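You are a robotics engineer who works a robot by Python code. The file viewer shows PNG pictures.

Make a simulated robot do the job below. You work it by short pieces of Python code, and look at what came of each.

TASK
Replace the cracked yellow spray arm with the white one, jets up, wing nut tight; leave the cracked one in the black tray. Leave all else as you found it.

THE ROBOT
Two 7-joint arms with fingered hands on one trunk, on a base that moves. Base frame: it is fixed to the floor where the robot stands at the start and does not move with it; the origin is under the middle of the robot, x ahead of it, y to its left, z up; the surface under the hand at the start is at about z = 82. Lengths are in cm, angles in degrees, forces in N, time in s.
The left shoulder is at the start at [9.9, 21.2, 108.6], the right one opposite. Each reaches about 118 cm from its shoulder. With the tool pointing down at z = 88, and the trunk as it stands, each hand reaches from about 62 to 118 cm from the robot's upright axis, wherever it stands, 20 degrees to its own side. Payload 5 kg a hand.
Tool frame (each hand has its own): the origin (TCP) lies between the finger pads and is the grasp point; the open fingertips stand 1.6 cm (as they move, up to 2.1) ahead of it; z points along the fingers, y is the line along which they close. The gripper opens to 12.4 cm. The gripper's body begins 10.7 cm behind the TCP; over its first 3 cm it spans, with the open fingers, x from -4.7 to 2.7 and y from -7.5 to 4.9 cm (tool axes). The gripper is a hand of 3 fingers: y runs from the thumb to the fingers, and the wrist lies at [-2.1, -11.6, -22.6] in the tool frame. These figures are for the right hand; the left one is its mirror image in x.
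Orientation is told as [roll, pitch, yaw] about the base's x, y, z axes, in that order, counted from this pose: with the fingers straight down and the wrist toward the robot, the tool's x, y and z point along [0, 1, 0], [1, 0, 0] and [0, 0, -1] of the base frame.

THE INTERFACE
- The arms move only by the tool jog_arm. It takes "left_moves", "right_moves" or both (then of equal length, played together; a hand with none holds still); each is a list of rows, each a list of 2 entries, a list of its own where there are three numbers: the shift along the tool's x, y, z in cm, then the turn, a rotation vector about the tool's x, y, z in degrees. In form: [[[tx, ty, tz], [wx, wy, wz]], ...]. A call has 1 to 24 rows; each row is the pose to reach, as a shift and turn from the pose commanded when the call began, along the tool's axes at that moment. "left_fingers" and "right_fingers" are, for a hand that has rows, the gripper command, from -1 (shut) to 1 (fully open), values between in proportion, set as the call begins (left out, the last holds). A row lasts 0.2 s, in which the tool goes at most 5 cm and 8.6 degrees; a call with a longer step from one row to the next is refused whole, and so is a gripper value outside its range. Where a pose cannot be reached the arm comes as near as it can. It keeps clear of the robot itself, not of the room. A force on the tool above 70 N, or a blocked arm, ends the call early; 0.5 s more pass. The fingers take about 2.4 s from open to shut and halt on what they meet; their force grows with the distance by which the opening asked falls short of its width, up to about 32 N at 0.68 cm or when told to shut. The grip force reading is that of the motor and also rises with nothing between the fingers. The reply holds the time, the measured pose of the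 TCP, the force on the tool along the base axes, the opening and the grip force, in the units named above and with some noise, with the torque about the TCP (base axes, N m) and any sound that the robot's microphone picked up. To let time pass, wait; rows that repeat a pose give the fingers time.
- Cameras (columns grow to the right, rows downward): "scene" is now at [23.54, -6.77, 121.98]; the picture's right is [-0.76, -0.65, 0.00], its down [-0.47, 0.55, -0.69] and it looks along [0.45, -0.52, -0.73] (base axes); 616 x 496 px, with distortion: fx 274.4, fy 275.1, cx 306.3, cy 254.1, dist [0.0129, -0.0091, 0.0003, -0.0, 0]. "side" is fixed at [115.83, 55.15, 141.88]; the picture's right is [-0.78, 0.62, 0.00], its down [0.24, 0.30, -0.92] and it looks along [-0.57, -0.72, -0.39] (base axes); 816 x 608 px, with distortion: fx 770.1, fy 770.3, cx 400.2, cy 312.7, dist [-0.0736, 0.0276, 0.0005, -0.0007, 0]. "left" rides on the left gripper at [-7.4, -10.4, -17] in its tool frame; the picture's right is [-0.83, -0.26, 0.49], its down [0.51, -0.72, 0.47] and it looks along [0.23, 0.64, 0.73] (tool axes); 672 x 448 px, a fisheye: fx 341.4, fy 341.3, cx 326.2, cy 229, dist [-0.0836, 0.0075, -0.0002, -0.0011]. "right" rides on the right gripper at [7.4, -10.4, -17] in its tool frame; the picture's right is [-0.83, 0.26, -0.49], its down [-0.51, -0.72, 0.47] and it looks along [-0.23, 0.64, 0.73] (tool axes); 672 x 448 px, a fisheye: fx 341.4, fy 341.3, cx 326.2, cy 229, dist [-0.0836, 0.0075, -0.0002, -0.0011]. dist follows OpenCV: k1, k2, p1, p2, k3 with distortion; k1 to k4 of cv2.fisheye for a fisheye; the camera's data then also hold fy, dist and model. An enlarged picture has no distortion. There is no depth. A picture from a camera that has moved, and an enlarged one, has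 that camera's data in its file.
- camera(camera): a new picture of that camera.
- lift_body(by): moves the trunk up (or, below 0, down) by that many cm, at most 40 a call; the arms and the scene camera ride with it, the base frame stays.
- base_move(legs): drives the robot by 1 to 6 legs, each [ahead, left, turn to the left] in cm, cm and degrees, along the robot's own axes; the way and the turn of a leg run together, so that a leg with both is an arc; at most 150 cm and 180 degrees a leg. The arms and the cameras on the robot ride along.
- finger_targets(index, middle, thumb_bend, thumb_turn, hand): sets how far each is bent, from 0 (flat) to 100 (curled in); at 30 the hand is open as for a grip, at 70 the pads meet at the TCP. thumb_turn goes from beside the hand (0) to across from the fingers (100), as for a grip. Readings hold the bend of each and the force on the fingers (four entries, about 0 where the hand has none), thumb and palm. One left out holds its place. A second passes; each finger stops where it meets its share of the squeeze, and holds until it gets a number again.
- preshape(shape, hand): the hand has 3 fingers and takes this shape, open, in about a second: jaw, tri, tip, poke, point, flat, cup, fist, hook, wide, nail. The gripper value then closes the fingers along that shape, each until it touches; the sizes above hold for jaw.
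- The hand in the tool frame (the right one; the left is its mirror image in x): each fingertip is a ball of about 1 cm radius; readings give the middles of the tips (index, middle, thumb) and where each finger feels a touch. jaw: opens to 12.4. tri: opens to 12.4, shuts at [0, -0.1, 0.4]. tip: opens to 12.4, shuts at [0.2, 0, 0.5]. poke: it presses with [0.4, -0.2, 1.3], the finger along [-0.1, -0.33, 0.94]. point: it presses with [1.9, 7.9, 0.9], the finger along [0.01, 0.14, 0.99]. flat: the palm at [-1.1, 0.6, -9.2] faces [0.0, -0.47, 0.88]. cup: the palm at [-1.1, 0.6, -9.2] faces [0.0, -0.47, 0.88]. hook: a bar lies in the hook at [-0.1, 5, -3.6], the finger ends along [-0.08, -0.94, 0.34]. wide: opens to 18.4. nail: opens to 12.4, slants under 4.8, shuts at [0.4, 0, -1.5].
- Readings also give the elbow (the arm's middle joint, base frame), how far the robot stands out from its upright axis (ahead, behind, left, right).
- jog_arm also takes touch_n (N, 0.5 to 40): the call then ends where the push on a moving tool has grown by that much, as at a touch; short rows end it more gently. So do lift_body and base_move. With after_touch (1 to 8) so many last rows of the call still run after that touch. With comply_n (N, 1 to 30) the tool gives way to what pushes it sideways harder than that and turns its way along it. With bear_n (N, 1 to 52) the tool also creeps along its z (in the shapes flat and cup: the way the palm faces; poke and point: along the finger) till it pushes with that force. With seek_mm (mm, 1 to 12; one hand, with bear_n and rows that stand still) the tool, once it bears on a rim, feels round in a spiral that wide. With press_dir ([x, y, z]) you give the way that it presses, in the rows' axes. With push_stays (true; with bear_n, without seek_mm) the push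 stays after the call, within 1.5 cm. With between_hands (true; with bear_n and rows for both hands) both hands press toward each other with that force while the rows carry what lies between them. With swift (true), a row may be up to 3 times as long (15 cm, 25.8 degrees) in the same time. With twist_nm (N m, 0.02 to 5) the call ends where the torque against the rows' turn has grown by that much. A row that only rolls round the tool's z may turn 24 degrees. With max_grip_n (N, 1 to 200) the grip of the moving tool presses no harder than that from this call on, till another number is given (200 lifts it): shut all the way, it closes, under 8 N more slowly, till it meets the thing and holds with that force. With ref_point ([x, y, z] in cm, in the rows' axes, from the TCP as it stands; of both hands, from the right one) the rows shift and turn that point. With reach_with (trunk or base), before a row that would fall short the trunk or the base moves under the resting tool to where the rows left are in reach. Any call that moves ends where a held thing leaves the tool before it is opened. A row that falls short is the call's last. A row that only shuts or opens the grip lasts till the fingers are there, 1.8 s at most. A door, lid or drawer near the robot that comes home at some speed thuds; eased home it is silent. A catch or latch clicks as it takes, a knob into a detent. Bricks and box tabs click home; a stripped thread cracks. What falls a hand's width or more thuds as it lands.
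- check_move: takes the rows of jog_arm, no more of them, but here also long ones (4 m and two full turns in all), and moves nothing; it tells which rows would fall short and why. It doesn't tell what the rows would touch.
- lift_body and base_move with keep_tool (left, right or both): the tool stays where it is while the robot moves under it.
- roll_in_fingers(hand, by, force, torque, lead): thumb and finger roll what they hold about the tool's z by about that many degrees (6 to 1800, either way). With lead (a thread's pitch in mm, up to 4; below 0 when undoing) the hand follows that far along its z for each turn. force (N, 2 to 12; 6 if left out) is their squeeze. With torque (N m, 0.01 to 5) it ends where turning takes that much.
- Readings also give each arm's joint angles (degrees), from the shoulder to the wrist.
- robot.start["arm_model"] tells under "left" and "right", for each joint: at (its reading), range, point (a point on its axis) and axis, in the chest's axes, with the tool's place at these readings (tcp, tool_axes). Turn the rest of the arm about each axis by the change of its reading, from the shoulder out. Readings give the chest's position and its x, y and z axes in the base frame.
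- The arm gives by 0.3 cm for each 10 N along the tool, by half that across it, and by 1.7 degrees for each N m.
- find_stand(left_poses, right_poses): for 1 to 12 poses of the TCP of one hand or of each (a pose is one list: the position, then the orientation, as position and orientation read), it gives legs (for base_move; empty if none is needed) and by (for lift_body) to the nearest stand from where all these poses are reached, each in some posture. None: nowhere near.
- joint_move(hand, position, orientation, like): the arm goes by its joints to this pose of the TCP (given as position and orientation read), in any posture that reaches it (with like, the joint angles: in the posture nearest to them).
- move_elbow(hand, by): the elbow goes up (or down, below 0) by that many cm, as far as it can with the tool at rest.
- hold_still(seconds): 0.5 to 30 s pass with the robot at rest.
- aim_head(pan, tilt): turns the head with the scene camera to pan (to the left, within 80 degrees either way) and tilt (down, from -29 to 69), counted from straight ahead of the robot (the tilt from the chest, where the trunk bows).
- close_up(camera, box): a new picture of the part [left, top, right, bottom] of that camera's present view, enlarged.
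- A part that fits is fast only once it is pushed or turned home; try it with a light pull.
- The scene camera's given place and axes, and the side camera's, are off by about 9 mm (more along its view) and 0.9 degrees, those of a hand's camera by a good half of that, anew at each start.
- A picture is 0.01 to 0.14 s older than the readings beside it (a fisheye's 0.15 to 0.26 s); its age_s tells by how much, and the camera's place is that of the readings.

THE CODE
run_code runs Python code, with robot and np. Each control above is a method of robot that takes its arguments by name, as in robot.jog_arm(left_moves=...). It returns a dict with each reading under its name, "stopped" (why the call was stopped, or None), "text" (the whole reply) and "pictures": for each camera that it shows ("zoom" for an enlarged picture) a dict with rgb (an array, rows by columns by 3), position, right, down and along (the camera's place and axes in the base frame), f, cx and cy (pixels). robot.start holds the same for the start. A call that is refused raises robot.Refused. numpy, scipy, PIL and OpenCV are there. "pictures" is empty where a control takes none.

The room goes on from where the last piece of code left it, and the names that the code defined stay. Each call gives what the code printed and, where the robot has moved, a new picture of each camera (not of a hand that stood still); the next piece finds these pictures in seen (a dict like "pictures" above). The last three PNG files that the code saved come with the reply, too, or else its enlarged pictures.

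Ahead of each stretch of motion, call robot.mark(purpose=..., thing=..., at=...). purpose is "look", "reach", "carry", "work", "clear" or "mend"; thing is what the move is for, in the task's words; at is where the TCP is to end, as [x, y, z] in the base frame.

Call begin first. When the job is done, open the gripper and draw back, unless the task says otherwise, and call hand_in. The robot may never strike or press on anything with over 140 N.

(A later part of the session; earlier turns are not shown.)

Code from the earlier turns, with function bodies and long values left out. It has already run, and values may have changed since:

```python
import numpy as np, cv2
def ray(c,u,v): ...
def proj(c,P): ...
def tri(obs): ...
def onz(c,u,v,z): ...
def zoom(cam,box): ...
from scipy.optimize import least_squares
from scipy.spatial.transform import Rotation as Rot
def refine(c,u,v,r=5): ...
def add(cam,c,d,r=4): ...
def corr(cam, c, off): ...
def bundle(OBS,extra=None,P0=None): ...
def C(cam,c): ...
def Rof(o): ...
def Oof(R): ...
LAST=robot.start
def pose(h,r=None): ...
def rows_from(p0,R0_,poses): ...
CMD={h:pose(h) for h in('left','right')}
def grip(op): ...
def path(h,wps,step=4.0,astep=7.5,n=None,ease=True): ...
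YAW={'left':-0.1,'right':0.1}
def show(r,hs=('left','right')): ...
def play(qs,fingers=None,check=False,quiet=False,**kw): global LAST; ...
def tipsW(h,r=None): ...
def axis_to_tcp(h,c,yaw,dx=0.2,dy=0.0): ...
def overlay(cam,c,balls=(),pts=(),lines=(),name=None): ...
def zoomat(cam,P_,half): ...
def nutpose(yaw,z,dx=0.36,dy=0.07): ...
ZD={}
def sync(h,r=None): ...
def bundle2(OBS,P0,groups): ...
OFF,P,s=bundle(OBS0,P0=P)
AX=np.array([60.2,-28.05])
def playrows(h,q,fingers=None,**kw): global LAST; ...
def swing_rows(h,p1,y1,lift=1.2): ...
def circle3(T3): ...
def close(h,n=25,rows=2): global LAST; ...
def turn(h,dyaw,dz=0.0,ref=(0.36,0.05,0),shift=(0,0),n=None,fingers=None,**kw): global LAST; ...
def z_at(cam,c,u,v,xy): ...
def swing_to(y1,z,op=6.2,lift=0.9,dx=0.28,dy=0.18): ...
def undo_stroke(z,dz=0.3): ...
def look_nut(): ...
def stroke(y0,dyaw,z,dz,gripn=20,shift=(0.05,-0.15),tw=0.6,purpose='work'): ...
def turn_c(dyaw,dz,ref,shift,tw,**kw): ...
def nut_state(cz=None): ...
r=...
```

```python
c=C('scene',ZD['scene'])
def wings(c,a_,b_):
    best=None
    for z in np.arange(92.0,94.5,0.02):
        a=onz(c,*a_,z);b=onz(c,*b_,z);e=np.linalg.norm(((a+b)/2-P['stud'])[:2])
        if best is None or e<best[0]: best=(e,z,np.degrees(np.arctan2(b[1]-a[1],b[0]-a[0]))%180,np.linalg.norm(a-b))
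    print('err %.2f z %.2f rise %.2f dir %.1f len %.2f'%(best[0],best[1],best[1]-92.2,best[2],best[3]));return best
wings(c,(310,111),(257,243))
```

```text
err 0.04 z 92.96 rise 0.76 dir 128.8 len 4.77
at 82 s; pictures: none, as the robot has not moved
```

```python
r=stroke(-141,188,91.65,0.30,shift=(-0.02,-0.08))
look_nut()
```

```text
t 88.4 stopped None
left [60.05, -27.79, 91.88] [0.1, 0.2, -141.1] F [0.7, -0.3, -0.1] T [0.0, -0.03, -0.02] open 6.18 gf 0.0 ff [0.1, 0.0, 0.0, 0.1, 0.0, 0.0]
   tips [[-0.97, 4.17, 0.51], [1.65, 4.08, 0.49], [-0.02, -4.17, 0.42]] j [122.5, 2.5, -79.1, 81.2, 117.5, -82.7, -62.4] elbow [57.69, 19.61, 107.08]
  | left joints allow a turn about the tool's z of: [110.0, -230.0]
t 90.5 stopped None
left [60.02, -27.76, 91.9] [0.1, 0.2, -141.1] F [-1.4, -0.1, -0.5] T [0.0, 0.03, 0.03] open 2.08 gf 13.3 ff [10.8, 4.8, 0.1, 0.0, 13.6, 0.0]
   tips [[-0.71, 1.8, 0.51], [1.62, 1.81, 0.51], [0.02, -2.24, 0.32]] j [122.6, 2.5, -79.1, 81.2, 117.6, -82.7, -62.3] elbow [57.69, 19.61, 107.08]
  | left joints allow a turn about the tool's z of: [110.0, -230.0]
   touch [[-0.59, 1.09, 0.51], [1.33, 1.04, 0.42], [0.32, -1.51, 0.29]]
   centre in tool [ 0.46 -0.07] 2.2108623548467445 base [ 60.37 -28.07  91.9 ]
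t 95.8 stopped None
left [60.54, -28.33, 92.03] [-0.3, -0.2, 47.1] F [2.1, 1.4, -0.2] T [0.02, -0.04, 0.01] open 1.86 gf 19.8 ff [12.5, 7.7, 0.0, 0.0, 15.7, 0.0]
   tips [[-0.9, 1.64, 0.48], [1.46, 1.85, 0.56], [-0.11, -2.17, 0.33]] j [137.7, -11.0, -94.4, 90.0, 80.4, -114.3, 143.5] elbow [54.85, 8.2, 118.84]
  | left joints allow a turn about the tool's z of: [300.0, -50.0]
   axis [ 60.22 -28.05  92.03] touch [[-0.59, 0.98, 0.51], [1.28, 1.17, 0.47], [0.26, -1.21, 0.31]]
   cmd [ 60.59 -28.44  92.2 ]
at 96 s; pictures: scene, left, side, o_scene.png, o_side.png
```

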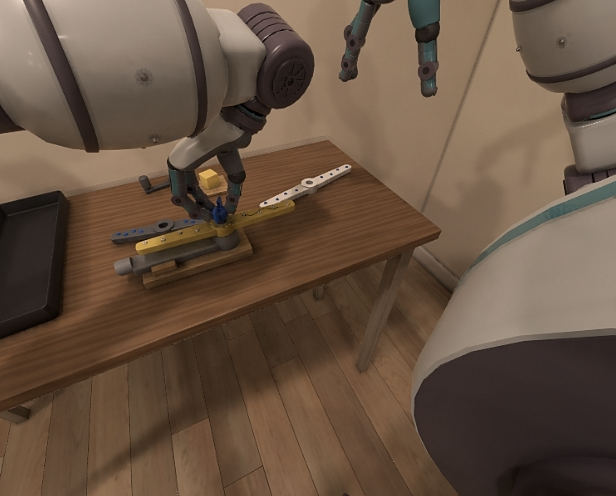

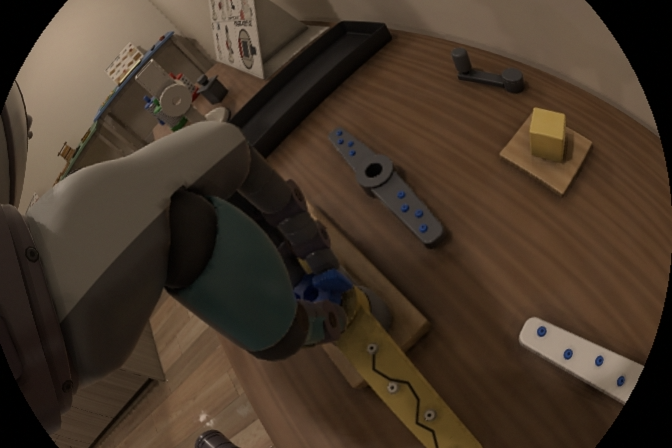

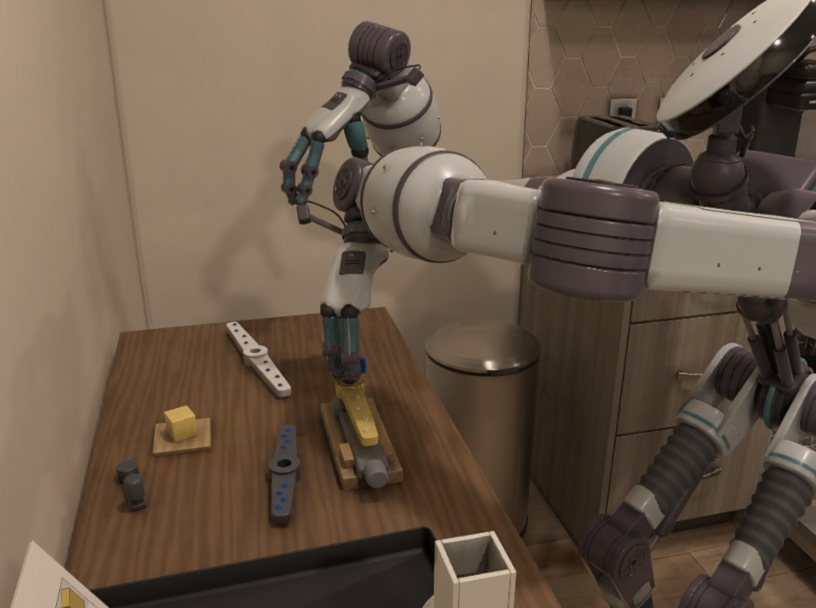

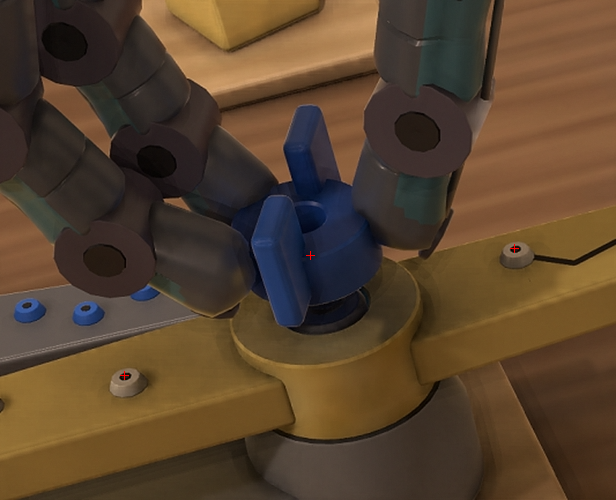

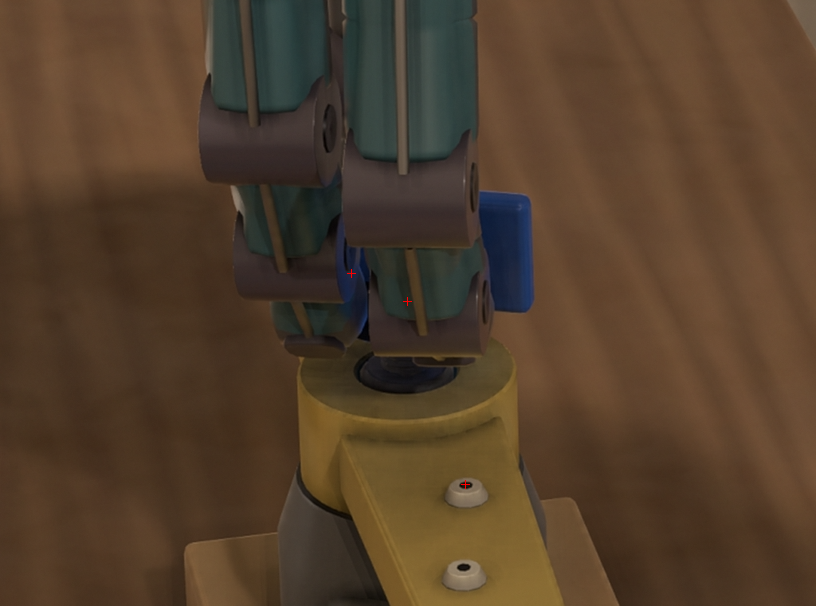

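```python
wings(C('scene',ZD['scene']),(308,108),(264,240))
END_OFF=dict(p=np.array(LAST['left_position']),yaw=47.1,cmd=CMD['left'][0].copy(),tips=LAST['left_fingertips'])
p=CMD['left'][0];y=YAW['left']
robot.mark(purpose='work',thing='wing nut',at=list(map(float,p+[0,0,2.0])))
q=np.array([list(p+[0,0,d])+[y] for d in (0.15,0.3,0.45,0.6,0.8,1.1,1.5,2.0)])
r=playrows('left',q,touch_n=4)
look_nut()
```

```text
err 0.01 z 93.20 rise 1.00 dir 131.1 len 4.78
t 97.9 stopped None
left [60.59, -28.37, 94.13] [-0.1, 0.0, 47.1] F [0.0, -0.3, -1.3] T [0.03, 0.04, 0.01] open 1.86 gf 19.9 ff [11.5, 7.1, 0.0, 0.1, 16.4, 0.0]
   tips [[-0.9, 1.64, 0.48], [1.46, 1.85, 0.56], [-0.11, -2.17, 0.33]] j [142.2, -11.1, -95.3, 89.6, 84.6, -112.4, 143.1] elbow [54.59, 8.45, 122.0]
  | left joints allow a turn about the tool's z of: [300.0, -50.0]
at 98 s; pictures: scene, left, side, o_scene.png, o_side.png
```

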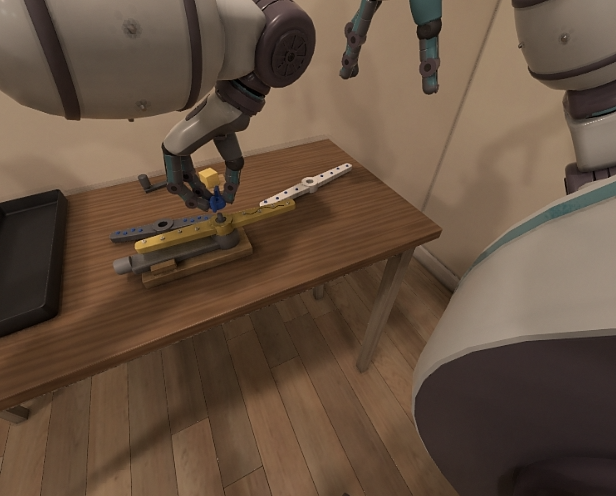

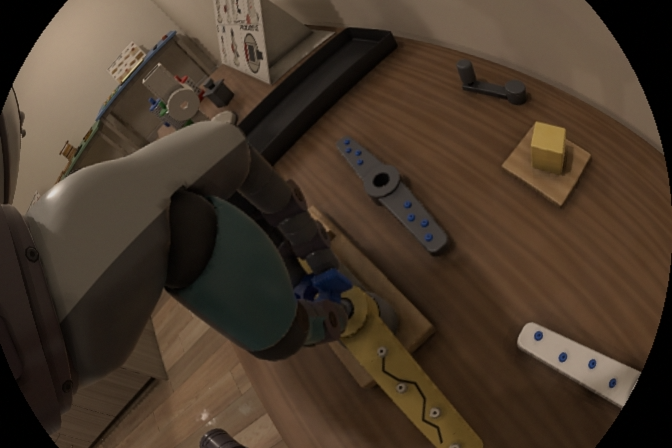

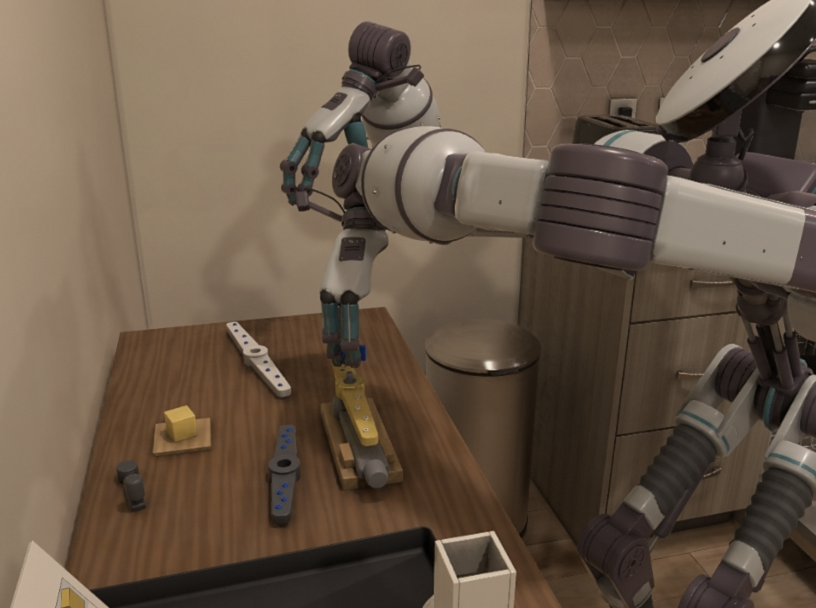

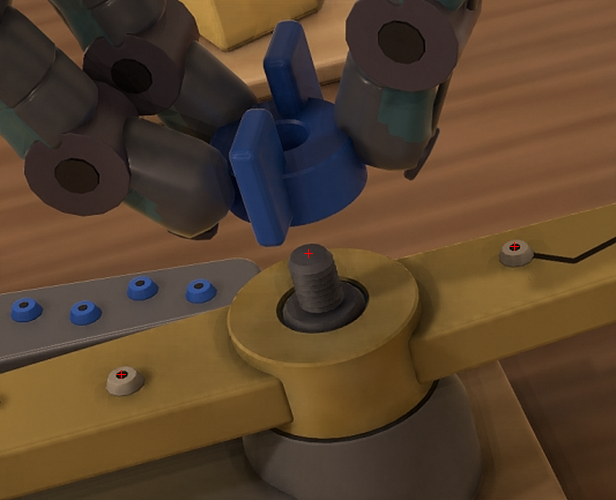

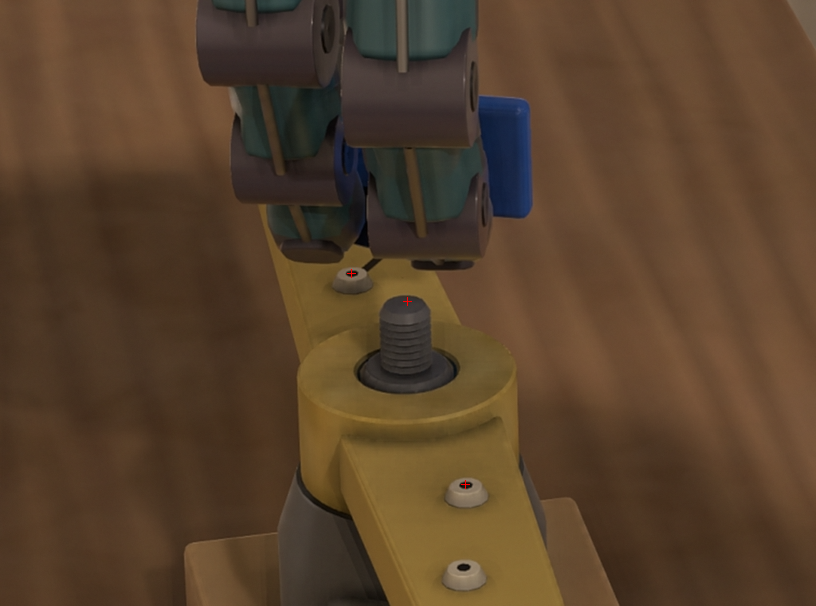

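```python
NUTHOLD=dict(p=np.array(LAST['left_position']),o=LAST['left_orientation'],tips=LAST['left_fingertips'])
sync('right')
def hubpose(c,yaw,z,dx=0.36,dy=0.03): return axis_to_tcp('right',[c[0],c[1],z],yaw,dx,dy)
pl=CMD['left'][0]
parkL=np.array([58,7,103.])
qL=path('left',[(pl+[0,1.5,4],45),([59,-10,102],15),(parkL,-10)],n=14)
tR=hubpose(AX,-24.5,93.5)
qR=path('right',[([56,-35,102],-17),(tR,-24.5)],n=13)
qR=np.vstack([np.tile(list(CMD['right'][0])+[YAW['right']],(5,1)),qR]);qL=np.vstack([qL,np.tile(qL[-1],(4,1))])
print(np.linalg.norm(np.diff(qL[:,:3],axis=0),axis=1).max(),np.abs(np.diff(qL[:,3])).max(),np.linalg.norm(np.diff(qR[:,:3],axis=0),axis=1).max())
play({'left':qL,'right':qR},check=True)
TRAY=np.array([89.4,-0.67])
# reach at the tray
p0,Rr=pose('right')
print(robot.check_move(right_moves=rows_from(p0,Rr,[(tR,Rof([0,0,-24.5])),([75,-14,97],Rof([0,0,25])),([89.4,-0.7,92],Rof([0,0,68])),([89.4,-0.7,83.6],Rof([0,0,68])),([75,-30,97],Rof([0,0,30])),([61,-56,83.6],Rof([0,0,-10]))]))['text'])
```

```text
3.8324210859963395 6.784950703256261 3.284245516891096
every row is in reach
left fingertips at the last pose, as now bent (base frame): [[59.5, 5.8, 102.4], [60.2, 8.1, 102.4], [56.0, 7.3, 102.6]]
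right fingertips at the last pose, as now bent (base frame): [[67.2, -29.9, 93.0], [66.2, -32.2, 92.9], [53.8, -24.7, 93.2]]
right hand would fall short: row 1, 2, 3, 4, 5, 6 (row 1: the arm would meet the other arm; short by 18.7 cm and 14.0 degrees; another posture of the arm reaches the last pose; with reach_with the robot looks for a place from which the rows are in reach)
right fingertips at the last pose, as now bent (base frame): [[68.2, -56.4, 83.2], [67.8, -58.9, 83.1], [53.9, -54.8, 83.4]]
at 98 s; pictures: scene, side
```

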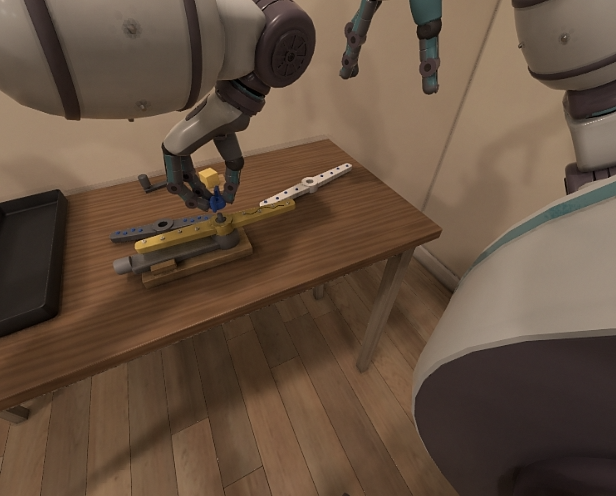

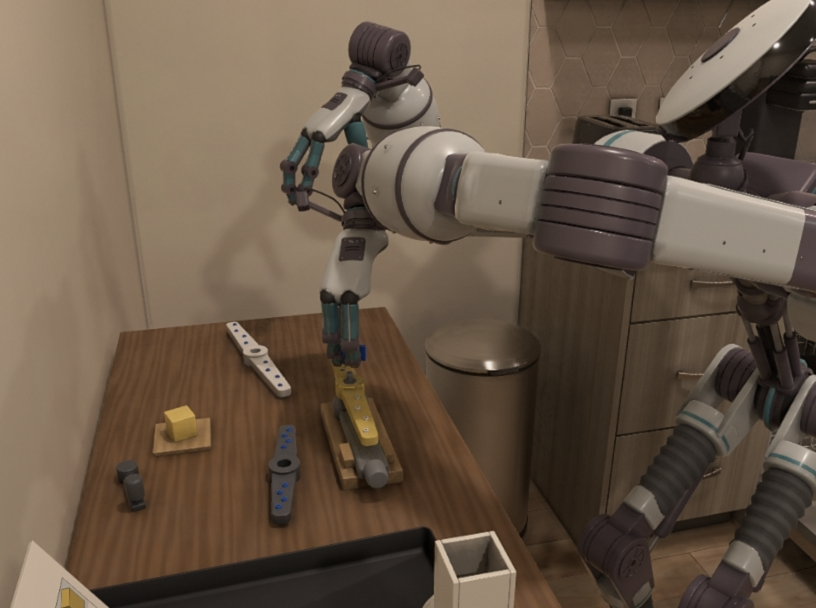

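```python
robot.mark(purpose='reach',thing='cracked yellow spray arm',at=list(map(float,tR)))
r=play({'left':qL,'right':qR},{'right':grip(6.6)})
p0,Rr=pose('right')
print(robot.check_move(right_moves=rows_from(p0,Rr,[(tR,Rof([0,0,-24.5])),([75,-14,97],Rof([0,0,25])),([89.4,-0.7,92],Rof([0,0,68])),([89.4,-0.7,83.6],Rof([0,0,68])),([75,-30,97],Rof([0,0,30])),([61,-56,83.6],Rof([0,0,-10]))]))['text'])
T=tipsW('right');print(T,tR)
for cam,half in [('side',55),('scene',40),('right',100)]:
    ZD[cam]=zoomat(cam,[60.2,-28.05,91],half)
    overlay(cam,ZD[cam],[(t,0.9) for t in T],pts=[P[n] for n in P],name=f'o_{cam}.png')
```

```text
t 102.0 stopped None
left [58.0, 6.98, 102.83] [-0.1, 0.1, -10.0] F [-0.3, -0.1, -1.3] T [0.02, 0.04, -0.02] open 1.87 gf 20.0 ff [10.8, 8.0, 0.0, 0.0, 17.0, 0.0]
   tips [[-0.9, 1.64, 0.48], [1.46, 1.85, 0.56], [0.03, -2.05, 0.27]] j [146.3, 49.0, -87.2, 135.2, 76.5, -84.9, 77.8] elbow [41.65, 54.74, 121.6]
right [60.35, -27.79, 93.51] [-0.3, 0.1, -24.3] F [0.4, -0.8, 0.5] T [0.01, -0.01, 0.0] open 6.75 gf 0.1 ff [0.0, 0.1, 0.0, 0.0, 0.0, 0.1]
   tips [[0.75, 4.34, 0.47], [-1.55, 4.29, 0.53], [-0.03, -4.43, 0.38]] j [-4.1, 118.2, 43.8, 137.8, 67.0, -77.4, 98.6] elbow [27.28, -61.85, 126.73]
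  | left joints allow a turn about the tool's z of: [240.0, -100.0]
  | right joints allow a turn about the tool's z of: [90.0, -260.0]
right hand would fall short: row 3, 4 (row 3: joint 2 at its end (1 is at the shoulder); short by 3.0 cm and 6.0 degrees; another posture of the arm reaches the last pose; with reach_with the robot looks for a place from which the rows are in reach)
right fingertips at the last pose, as now bent (base frame): [[65.2, -55.9, 82.9], [64.8, -58.2, 82.9], [56.5, -55.1, 83.0]]
[[ 64.61 -28.89  93.03]
 [ 63.62 -30.97  92.98]
 [ 56.3  -26.    93.14]] [ 60.32 -27.71  93.5 ]
at 102 s; pictures: scene, right, left, side, o_side.png, o_scene.png, o_right.png
```

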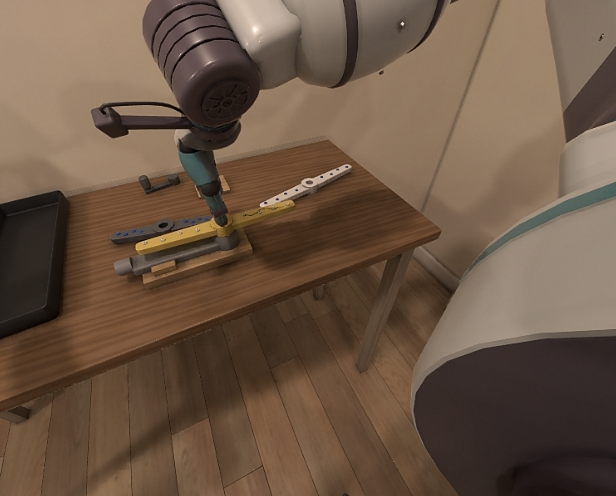

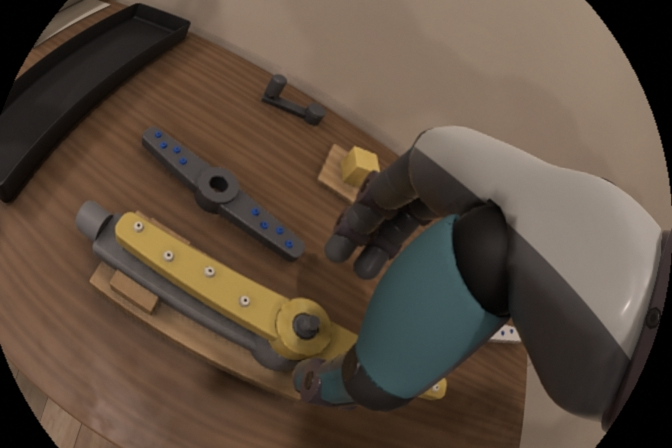

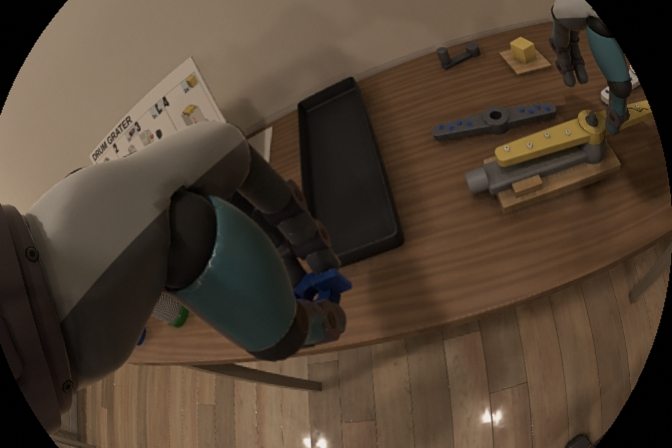

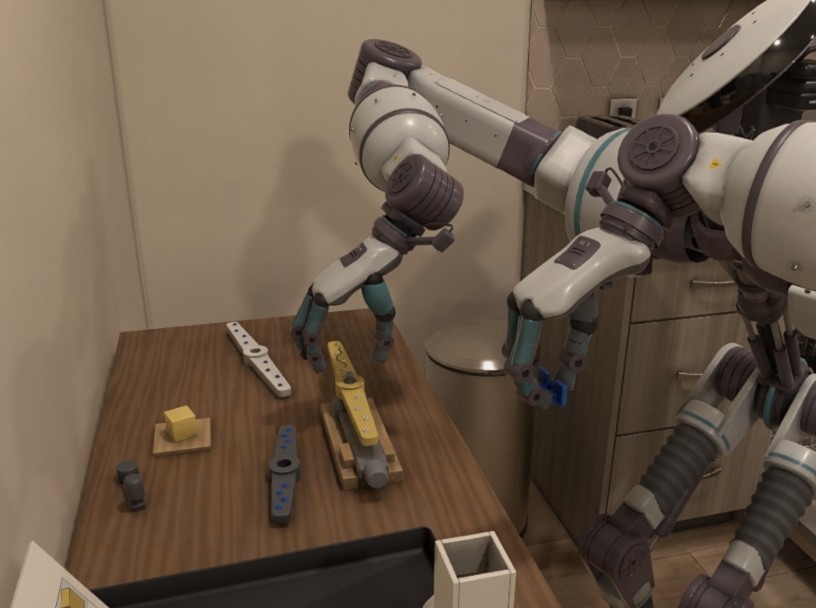

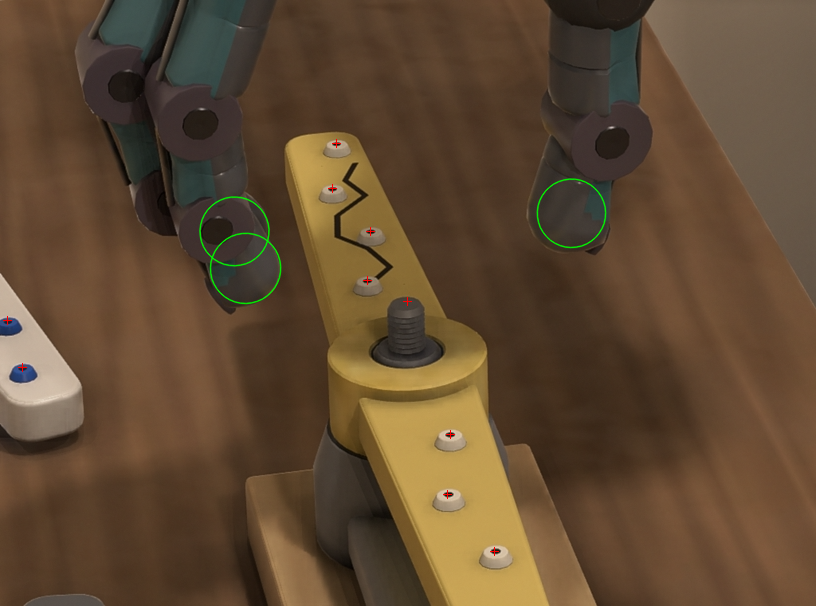

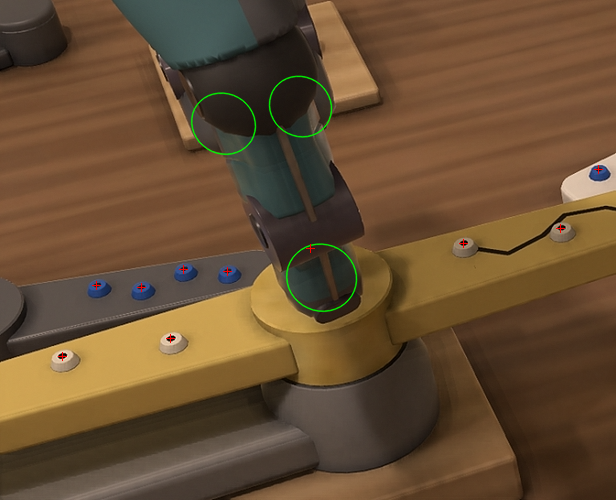

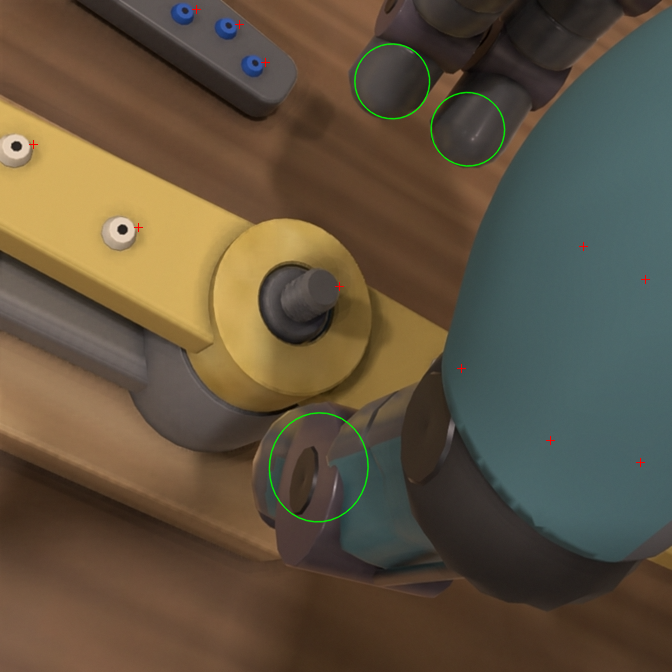

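```python
p0,Rr=pose('right')
def chk(wps):
    print(robot.check_move(right_moves=rows_from(p0,Rr,[(p,Rof([0,0,y])) for p,y in wps]))['text'].split('\n')[0])
for tp,y in [([87.3,0.1],68),([87.3,0.1],58),([87.3,0.1],76),([89.4,-0.7],-112),([87.3,0.1],-105)]:
    print(tp,y)
    chk([(tR,-24.5),([62,-27,96],-24.5),([75,-14,97],(y-24.5)/2),(tp+[92],y),(tp+[83.6],y)])
print(robot.find_stand(right_poses=[[89.4,-0.7,83.6,0,0,68],[60.3,-27.7,89,0,0,-24.5],[61,-56,83.6,0,0,-10]])['text'])
print(LAST['text'])
```

```text
[87.3, 0.1] 68
right hand would fall short: row 4, 5 (row 4: joint 2 at its end (1 is at the shoulder); short by 2.2 cm and 5.0 degrees; another posture of the arm reaches the last pose; with reach_with the robot looks for a place from which the rows are in reach)
[87.3, 0.1] 58
right hand would fall short: row 4, 5 (row 4: joint 2 at its end (1 is at the shoulder); short by 1.5 cm and 3.0 degrees; another posture of the arm reaches the last pose; with reach_with the robot looks for a place from which the rows are in reach)
[87.3, 0.1] 76
right hand would fall short: row 4, 5 (row 4: joint 2 at its end (1 is at the shoulder); short by 2.8 cm and 7.0 degrees; another posture of the arm reaches the last pose; with reach_with the robot looks for a place from which the rows are in reach)
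[89.4, -0.7] -112
right hand would fall short: row 4, 5 (row 4: joint 2, 6 at its end (1 is at the shoulder); short by 20.2 cm and 43.0 degrees; another posture of the arm reaches the last pose; with reach_with the robot looks for a place from which the rows are in reach)
[87.3, 0.1] -105
right hand would fall short: row 4, 5 (row 4: joint 2, 6 at its end (1 is at the shoulder); short by 18.8 cm and 39.0 degrees; another posture of the arm reaches the last pose; with reach_with the robot looks for a place from which the rows are in reach)
legs: []
by: -10.0
time: 102.0
left_position: [58.0, 6.98, 102.83]
left_orientation: [-0.1, 0.1, -10.0]
left_wrist_force: [-0.3, -0.1, -1.3]
left_wrist_torque: [0.02, 0.04, -0.02]
left_opening: 1.87
left_gripper_force: 20.0
left_shape: jaw
left_bend: [66.0, 64.0, 63.0, 100.0]
left_finger forces: [10.8, 8.0, 0.0, 0.0, 17.0, 0.0]
left_fingertips: [[-0.9, 1.64, 0.48], [1.46, 1.85, 0.56], [0.03, -2.05, 0.27]]
left_touch: [[-0.63, 1.05, 0.51], [1.28, 1.21, 0.49], [0.21, -1.36, 0.23]]
left_joint angles: [146.3, 49.0, -87.2, 135.2, 76.5, -84.9, 77.8]
left_elbow: [41.65, 54.74, 121.6]
right_position: [60.35, -27.79, 93.51]
right_orientation: [-0.3, 0.1, -24.3]
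right_wrist_force: [0.4, -0.8, 0.5]
right_wrist_torque: [0.01, -0.01, 0.0]
right_opening: 6.75
right_gripper_force: 0.1
right_shape: jaw
right_bend: [48.0, 49.0, 48.0, 100.0]
right_finger forces: [0.0, 0.1, 0.0, 0.0, 0.0, 0.1]
right_fingertips: [[0.75, 4.34, 0.47], [-1.55, 4.29, 0.53], [-0.03, -4.43, 0.38]]
right_joint angles: [-4.1, 118.2, 43.8, 137.8, 67.0, -77.4, 98.6]
right_elbow: [27.28, -61.85, 126.73]
left joints allow a turn about the tool's z of: [240.0, -100.0]
right joints allow a turn about the tool's z of: [90.0, -260.0]
trunk travel left (down, up): [-28.3, 28.0]
robot x, y, heading: [0.14, -0.12, 0.3]
stands out: [68.0, 29.6, 62.7, 71.0]
chest position: [8.08, -0.04, 110.57]
chest axes: [[0.8117, -0.0001, -0.5841], [0.0001, 1.0, 0.0], [0.5841, 0.0, 0.8117]]
head pan, tilt: [-49.7, 46.6]
at 102 s; pictures: scene, side
```

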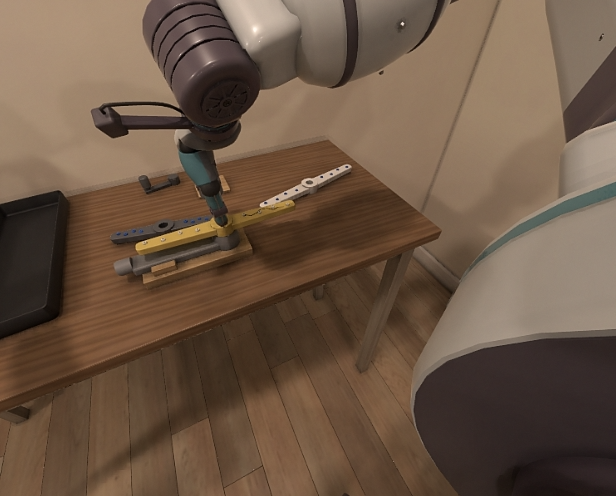

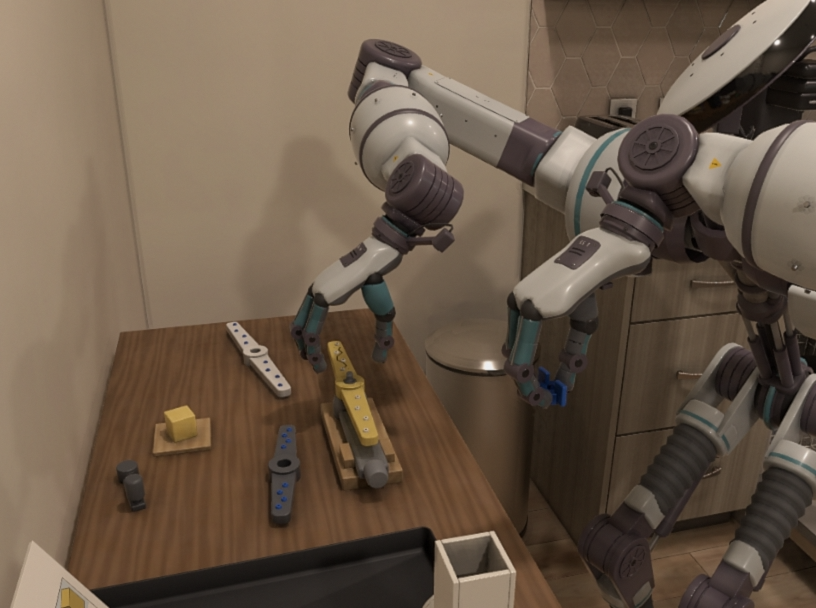

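```python
AM=robot.start['arm_model']
def fk(h,j,cp,cR):
    m=AM[h];R=np.eye(3);t=np.zeros(3);pts=[]
    for i in range(7):
        a=np.array(m['axis'][i]);p=np.array(m['point'][i])
        pts.append(cp+cR@(R@p+t))
        Ri=Rot.from_rotvec(a/np.linalg.norm(a)*np.radians(j[i]-m['at'][i])).as_matrix()
        t=R@(p-Ri@p)+t;R=R@Ri
    return cp+cR@(R@np.array(m['tcp'])+t),cR@R@np.array(m['tool_axes']).T,pts
cp=np.array(LAST['chest position']);cR=np.array(LAST['chest axes']).T
print(fk('right',LAST['right_joint angles'],cp,cR)[0],LAST['right_position'])
def ik(h,p,R,j0,cp,cR,margin=2):
    rg=np.array(AM[h]['range']);lo=rg[:,0]+margin;hi=rg[:,1]-margin
    def f(j):
        a,B,_=fk(h,j,cp,cR);return np.concatenate([a-p,Rot.from_matrix(B@R.T).as_rotvec()*25,(j-j0)*1e-3])
    s=least_squares(f,np.clip(j0,lo+.01,hi-.01),bounds=(lo,hi))
    return s.x,np.linalg.norm(s.fun[:3]),np.degrees(np.linalg.norm(s.fun[3:6])/25)
j0=np.array(LAST['right_joint angles'])
def chest(lift=0,dx=0,dy=0,turn=0):
    c=cp+np.array([-0.25*lift,0,lift]);R=Rot.from_euler('y',-0.53*lift,degrees=True).as_matrix()@cR
    Z=Rot.from_euler('z',turn,degrees=True).as_matrix();return Z@c+[dx,dy,0],Z@R
for nm,kw in [('now',{}),('down10',dict(lift=-10)),('up10',dict(lift=10)),('ahead6',dict(dx=6)),('left8',dict(dy=8)),('left12',dict(dy=12)),('ahead4 left6',dict(dx=4,dy=6)),('turn6',dict(turn=6)),('turn10',dict(turn=10))]:
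    for tp,y in [([88.5,-0.3,83.8],68),([87.3,0.1,83.8],60)]:
        j,e,a=ik('right',np.array(tp),Rof([0,0,y]),j0,*chest(**kw));print(nm,tp,y,np.round(j),'err %.2f %.1f'%(e,a))
```

```text
[ 60.3  -27.79  93.4 ] [60.35, -27.79, 93.51]
now [88.5, -0.3, 83.8] 68 [-57. 145.  90.  84. 101. -48. -24.] err 2.55 5.2
now [87.3, 0.1, 83.8] 60 [-57. 145.  90.  87.  93. -48. -10.] err 1.82 3.6
down10 [88.5, -0.3, 83.8] 68 [-44. 145.  90.  86. 106. -55. -20.] err 1.64 3.5
down10 [87.3, 0.1, 83.8] 60 [-44. 145.  90.  89.  99. -54.  -7.] err 0.98 2.1
up10 [88.5, -0.3, 83.8] 68 [-64. 145.  80.  82. 105. -36. -29.] err 4.55 7.9
up10 [87.3, 0.1, 83.8] 60 [-64. 145.  80.  84.  95. -35. -14.] err 3.75 6.3
ahead6 [88.5, -0.3, 83.8] 68 [-57. 145.  90.  89.  98. -52. -18.] err 0.25 0.5
ahead6 [87.3, 0.1, 83.8] 60 [-48. 145.  78.  93.  97. -44.  -4.] err 0.00 0.0
left8 [88.5, -0.3, 83.8] 68 [-55. 144.  87.  77. 110. -54. -34.] err 0.00 0.0
left8 [87.3, 0.1, 83.8] 60 [-51. 142.  81.  83. 105. -48. -20.] err 0.00 0.0
left12 [88.5, -0.3, 83.8] 68 [-55. 141.  87.  77. 112. -55. -37.] err 0.00 0.0
left12 [87.3, 0.1, 83.8] 60 [-51. 139.  82.  83. 107. -49. -24.] err 0.00 0.0
ahead4 left6 [88.5, -0.3, 83.8] 68 [-53. 142.  84.  85. 108. -51. -27.] err 0.00 0.0
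ahead4 left6 [87.3, 0.1, 83.8] 60 [-48. 141.  78.  91. 102. -45. -13.] err 0.00 0.0
turn6 [88.5, -0.3, 83.8] 68 [-52. 142.  83.  81. 107. -50. -26.] err 0.00 0.0
turn6 [87.3, 0.1, 83.8] 60 [-48. 141.  77.  86. 102. -45. -11.] err 0.00 0.0
turn10 [88.5, -0.3, 83.8] 68 [-51. 136.  81.  84. 108. -49. -25.] err 0.00 0.0
turn10 [87.3, 0.1, 83.8] 60 [-46. 135.  74.  89. 102. -44. -10.] err 0.00 0.0
at 102 s; pictures: none, as the robot has not moved
```

```python
for y in (-160,-140,-90,0,30,45):
    j,e,a=ik('left',nutpose(y,92),Rof([0,0,y]),np.array([130,0,-85,95,90,-90,60+y*0.9+30.]),*chest(turn=8));print(y,np.round(j),round(e,2))
sync('right')
tg=hubpose(AX,-24.5,89.1)
robot.mark(purpose='reach',thing='cracked yellow spray arm',at=list(map(float,tg)))
q=path('right',[(tg,-24.5)],step=1.0)
r=playrows('right',q,touch_n=5)
if not r['stopped']:
    r,x=close('right',20,1)
    for cam,half in [('side',55),('right',100)]:
        ZD[cam]=zoomat(cam,[60.2,-28.05,89],half)
```

```text
-160 [ 118.  -15.  -72.   66.  113. -102.  -81.] 0.0
-140 [116. -10. -71.  75. 109. -91. -62.] 0.0
-90 [118.   1. -76.  95.  87. -68.  -6.] 0.0
0 [138.  -9. -93. 101.  65. -91. 103.] 0.0
30 [ 143.  -17.  -96.   91.   77. -102.  127.] 0.0
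45 [ 143.  -20.  -97.   86.   83. -107.  138.] 0.0
t 104.1 stopped None
right [60.32, -27.63, 89.05] [-0.2, 0.1, -24.8] F [0.4, -0.2, 0.4] T [-0.01, 0.04, 0.0] open 6.75 gf 0.0 ff [0.1, 0.1, 0.1, 0.0, 0.0, 0.0]
   tips [[0.75, 4.34, 0.47], [-1.55, 4.29, 0.53], [-0.03, -4.43, 0.38]] j [-8.4, 118.8, 42.0, 138.6, 61.2, -76.1, 102.9] elbow [29.05, -61.89, 125.63]
  | right joints allow a turn about the tool's z of: [80.0, -260.0]
t 106.2 stopped None
right [60.42, -27.6, 89.08] [-0.2, 0.0, -24.8] F [3.4, -0.3, 0.1] T [-0.01, -0.09, 0.0] open 3.17 gf 19.7 ff [14.3, 6.0, 0.0, 0.1, 16.8, 0.1]
   tips [[0.8, 2.36, 0.56], [-1.61, 2.41, 0.47], [0.02, -2.83, 0.3]] j [-8.5, 118.8, 42.1, 138.6, 61.0, -76.1, 103.0] elbow [29.15, -62.1, 125.6]
  | right joints allow a turn about the tool's z of: [80.0, -260.0]
   touch [[0.6, 1.72, 0.52], [-1.29, 1.82, 0.43], [-0.14, -2.08, 0.32]]
   centre in tool [-0.46 -0.1 ] 2.766618856481669 base [ 60.13 -27.97  89.08]
at 106 s; pictures: scene, right, side, 135_zoom.png, 137_zoom.png
```

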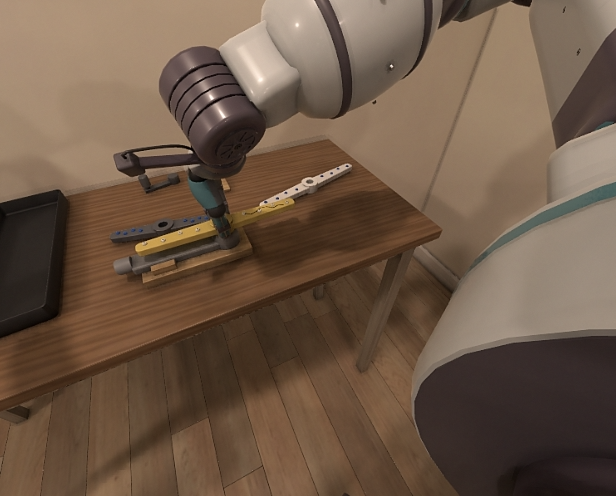

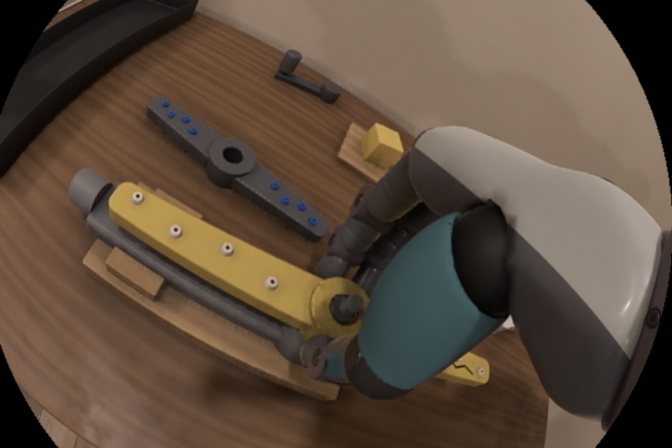

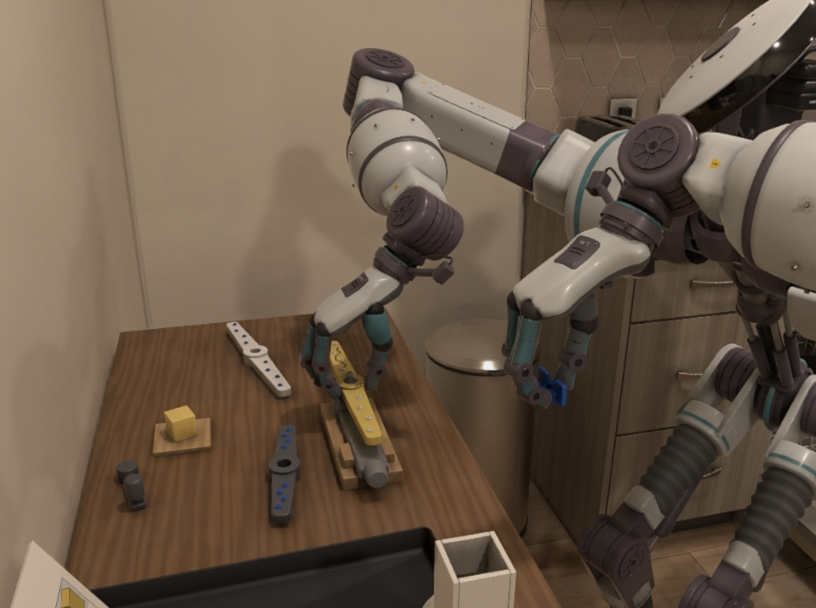

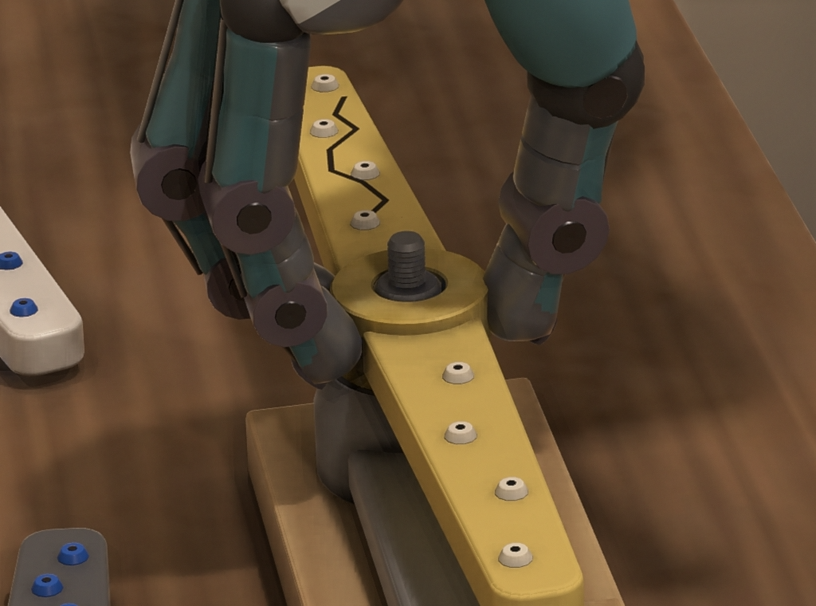

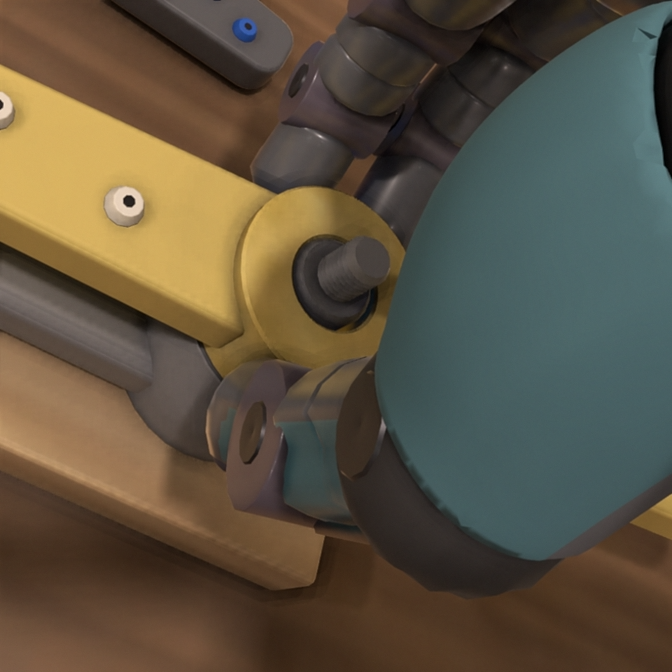

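```python
HUBGRIP=dict(p=np.array(LAST['right_position']),x=x.copy(),img=ZD['right'])
p=CMD['right'][0];y=YAW['right']
robot.mark(purpose='carry',thing='cracked yellow spray arm',at=list(map(float,p+[0,0,6.5])))
q=np.array([list(p+[0.04,0,d])+[y] for d in (0.3,0.8,1.3,1.8,2.3,2.8,3.3,3.8,4.3,4.8,5.3,5.8,6.3)])
r=playrows('right',q,touch_n=14)
ZD['side']=zoomat('side',[60.2,-28.05,92],70)
```

```text
t 109.3 stopped None
right [60.29, -27.78, 95.35] [-0.1, 0.0, -24.8] F [0.2, 0.9, -1.3] T [-0.04, -0.01, 0.0] open 3.09 gf 19.7 ff [13.6, 5.9, 0.1, 0.0, 18.5, 0.0]
   tips [[0.88, 2.31, 0.47], [-1.54, 2.36, 0.55], [0.02, -2.83, 0.3]] j [-1.8, 118.4, 44.5, 137.3, 69.8, -78.3, 97.5] elbow [27.08, -62.13, 127.72]
  | right joints allow a turn about the tool's z of: [90.0, -250.0]
at 109 s; pictures: scene, right, side, 141_zoom.png
```

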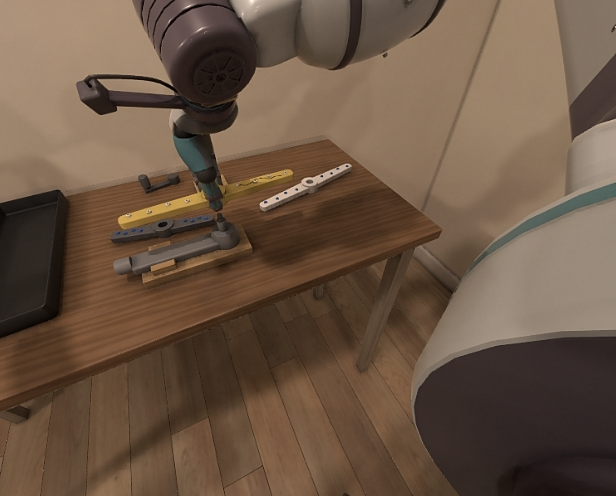

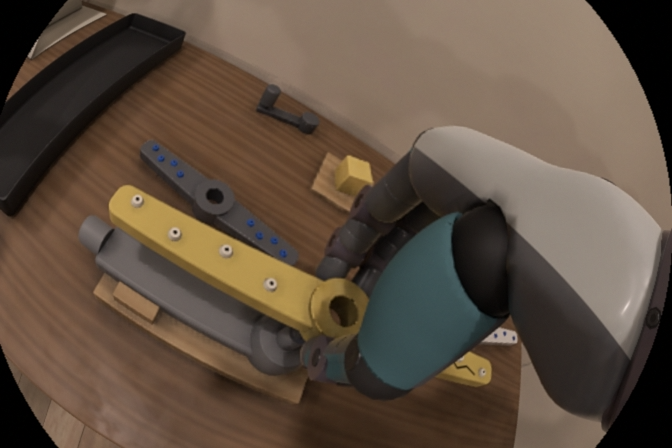

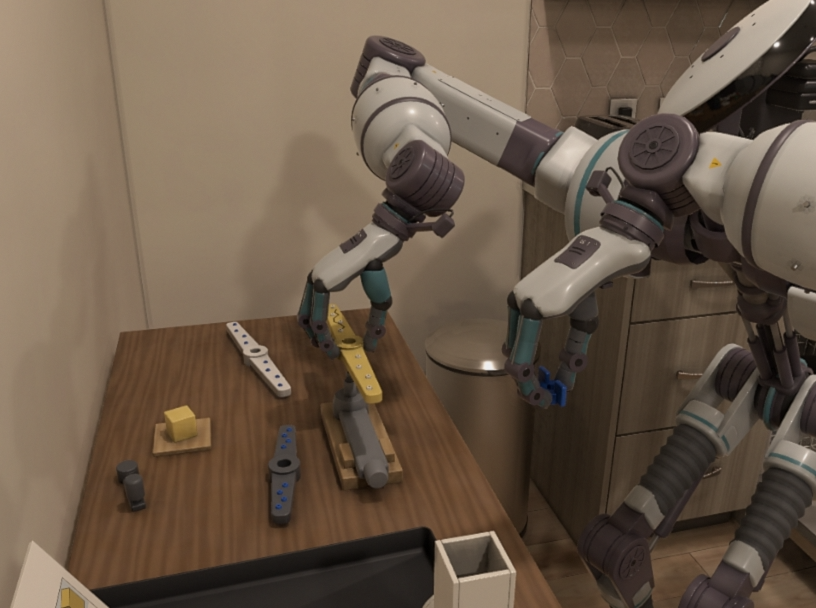

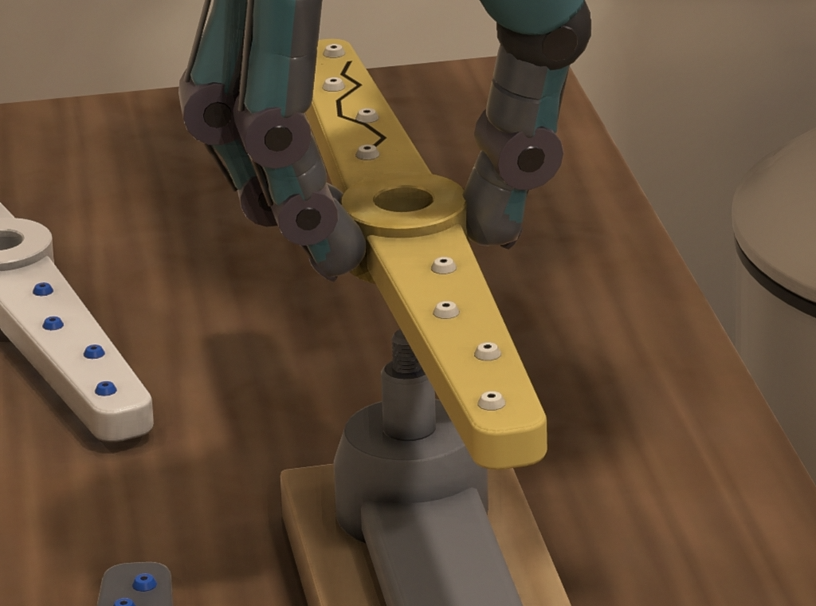

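```python
robot.mark(purpose='carry',thing='cracked yellow spray arm',at=[88.6,-0.3,83.8])
r=robot.base_move(legs=[[0,0,8]]);LAST=r;show(r);print(r['robot x, y, heading'])
sync('left');sync('right')
p0,Rr=pose('right')
tp=hubpose([88.6,-0.35],66,88.5)
q=path('right',[([76,-10,95.5],25),([86.8,-1.6,92.5],62),(tp,66)])
print(len(q))
play({'right':np.vstack([q,[list(tp-[0,0,5])+[66]]])},check=True)
T=tipsW('right')
ZD['side']=zoomat('side',T.mean(0),70)
overlay('side',ZD['side'],[(t,0.9) for t in T],pts=[P[n] for n in P],name='o_side.png')
```

```text
t 110.7 stopped None
left [56.54, 15.04, 102.79] [-0.1, 0.1, -1.9] F [0.8, 0.0, 0.5] T [-0.04, 0.0, 0.0] open 1.76 gf 19.9 ff [10.8, 7.5, 0.1, 0.0, 16.4, 0.0]
   tips [[-0.9, 1.64, 0.48], [1.53, 1.92, 0.54], [0.03, -2.05, 0.27]] j [146.6, 49.0, -87.0, 135.1, 76.9, -85.0, 77.8] elbow [33.83, 59.86, 121.55]
right [63.74, -18.94, 95.4] [-0.2, 0.2, -16.9] F [0.6, 0.4, -1.1] T [-0.01, -0.01, 0.04] open 3.07 gf 20.8 ff [13.8, 5.7, 0.1, 0.0, 18.7, 0.0]
   tips [[0.88, 2.31, 0.47], [-1.54, 2.36, 0.55], [-0.04, -2.97, 0.45]] j [-1.7, 118.4, 44.5, 137.3, 69.9, -78.3, 97.5] elbow [35.41, -57.7, 127.5]
[0.04, -0.12, 8.3]
14
every row is in reach
right fingertips at the last pose, as now bent (base frame): [[88.3, 2.1, 82.9], [90.5, 1.2, 82.9], [86.9, -2.9, 83.0]]
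at 111 s; pictures: scene, right, left, side, o_side.png
```

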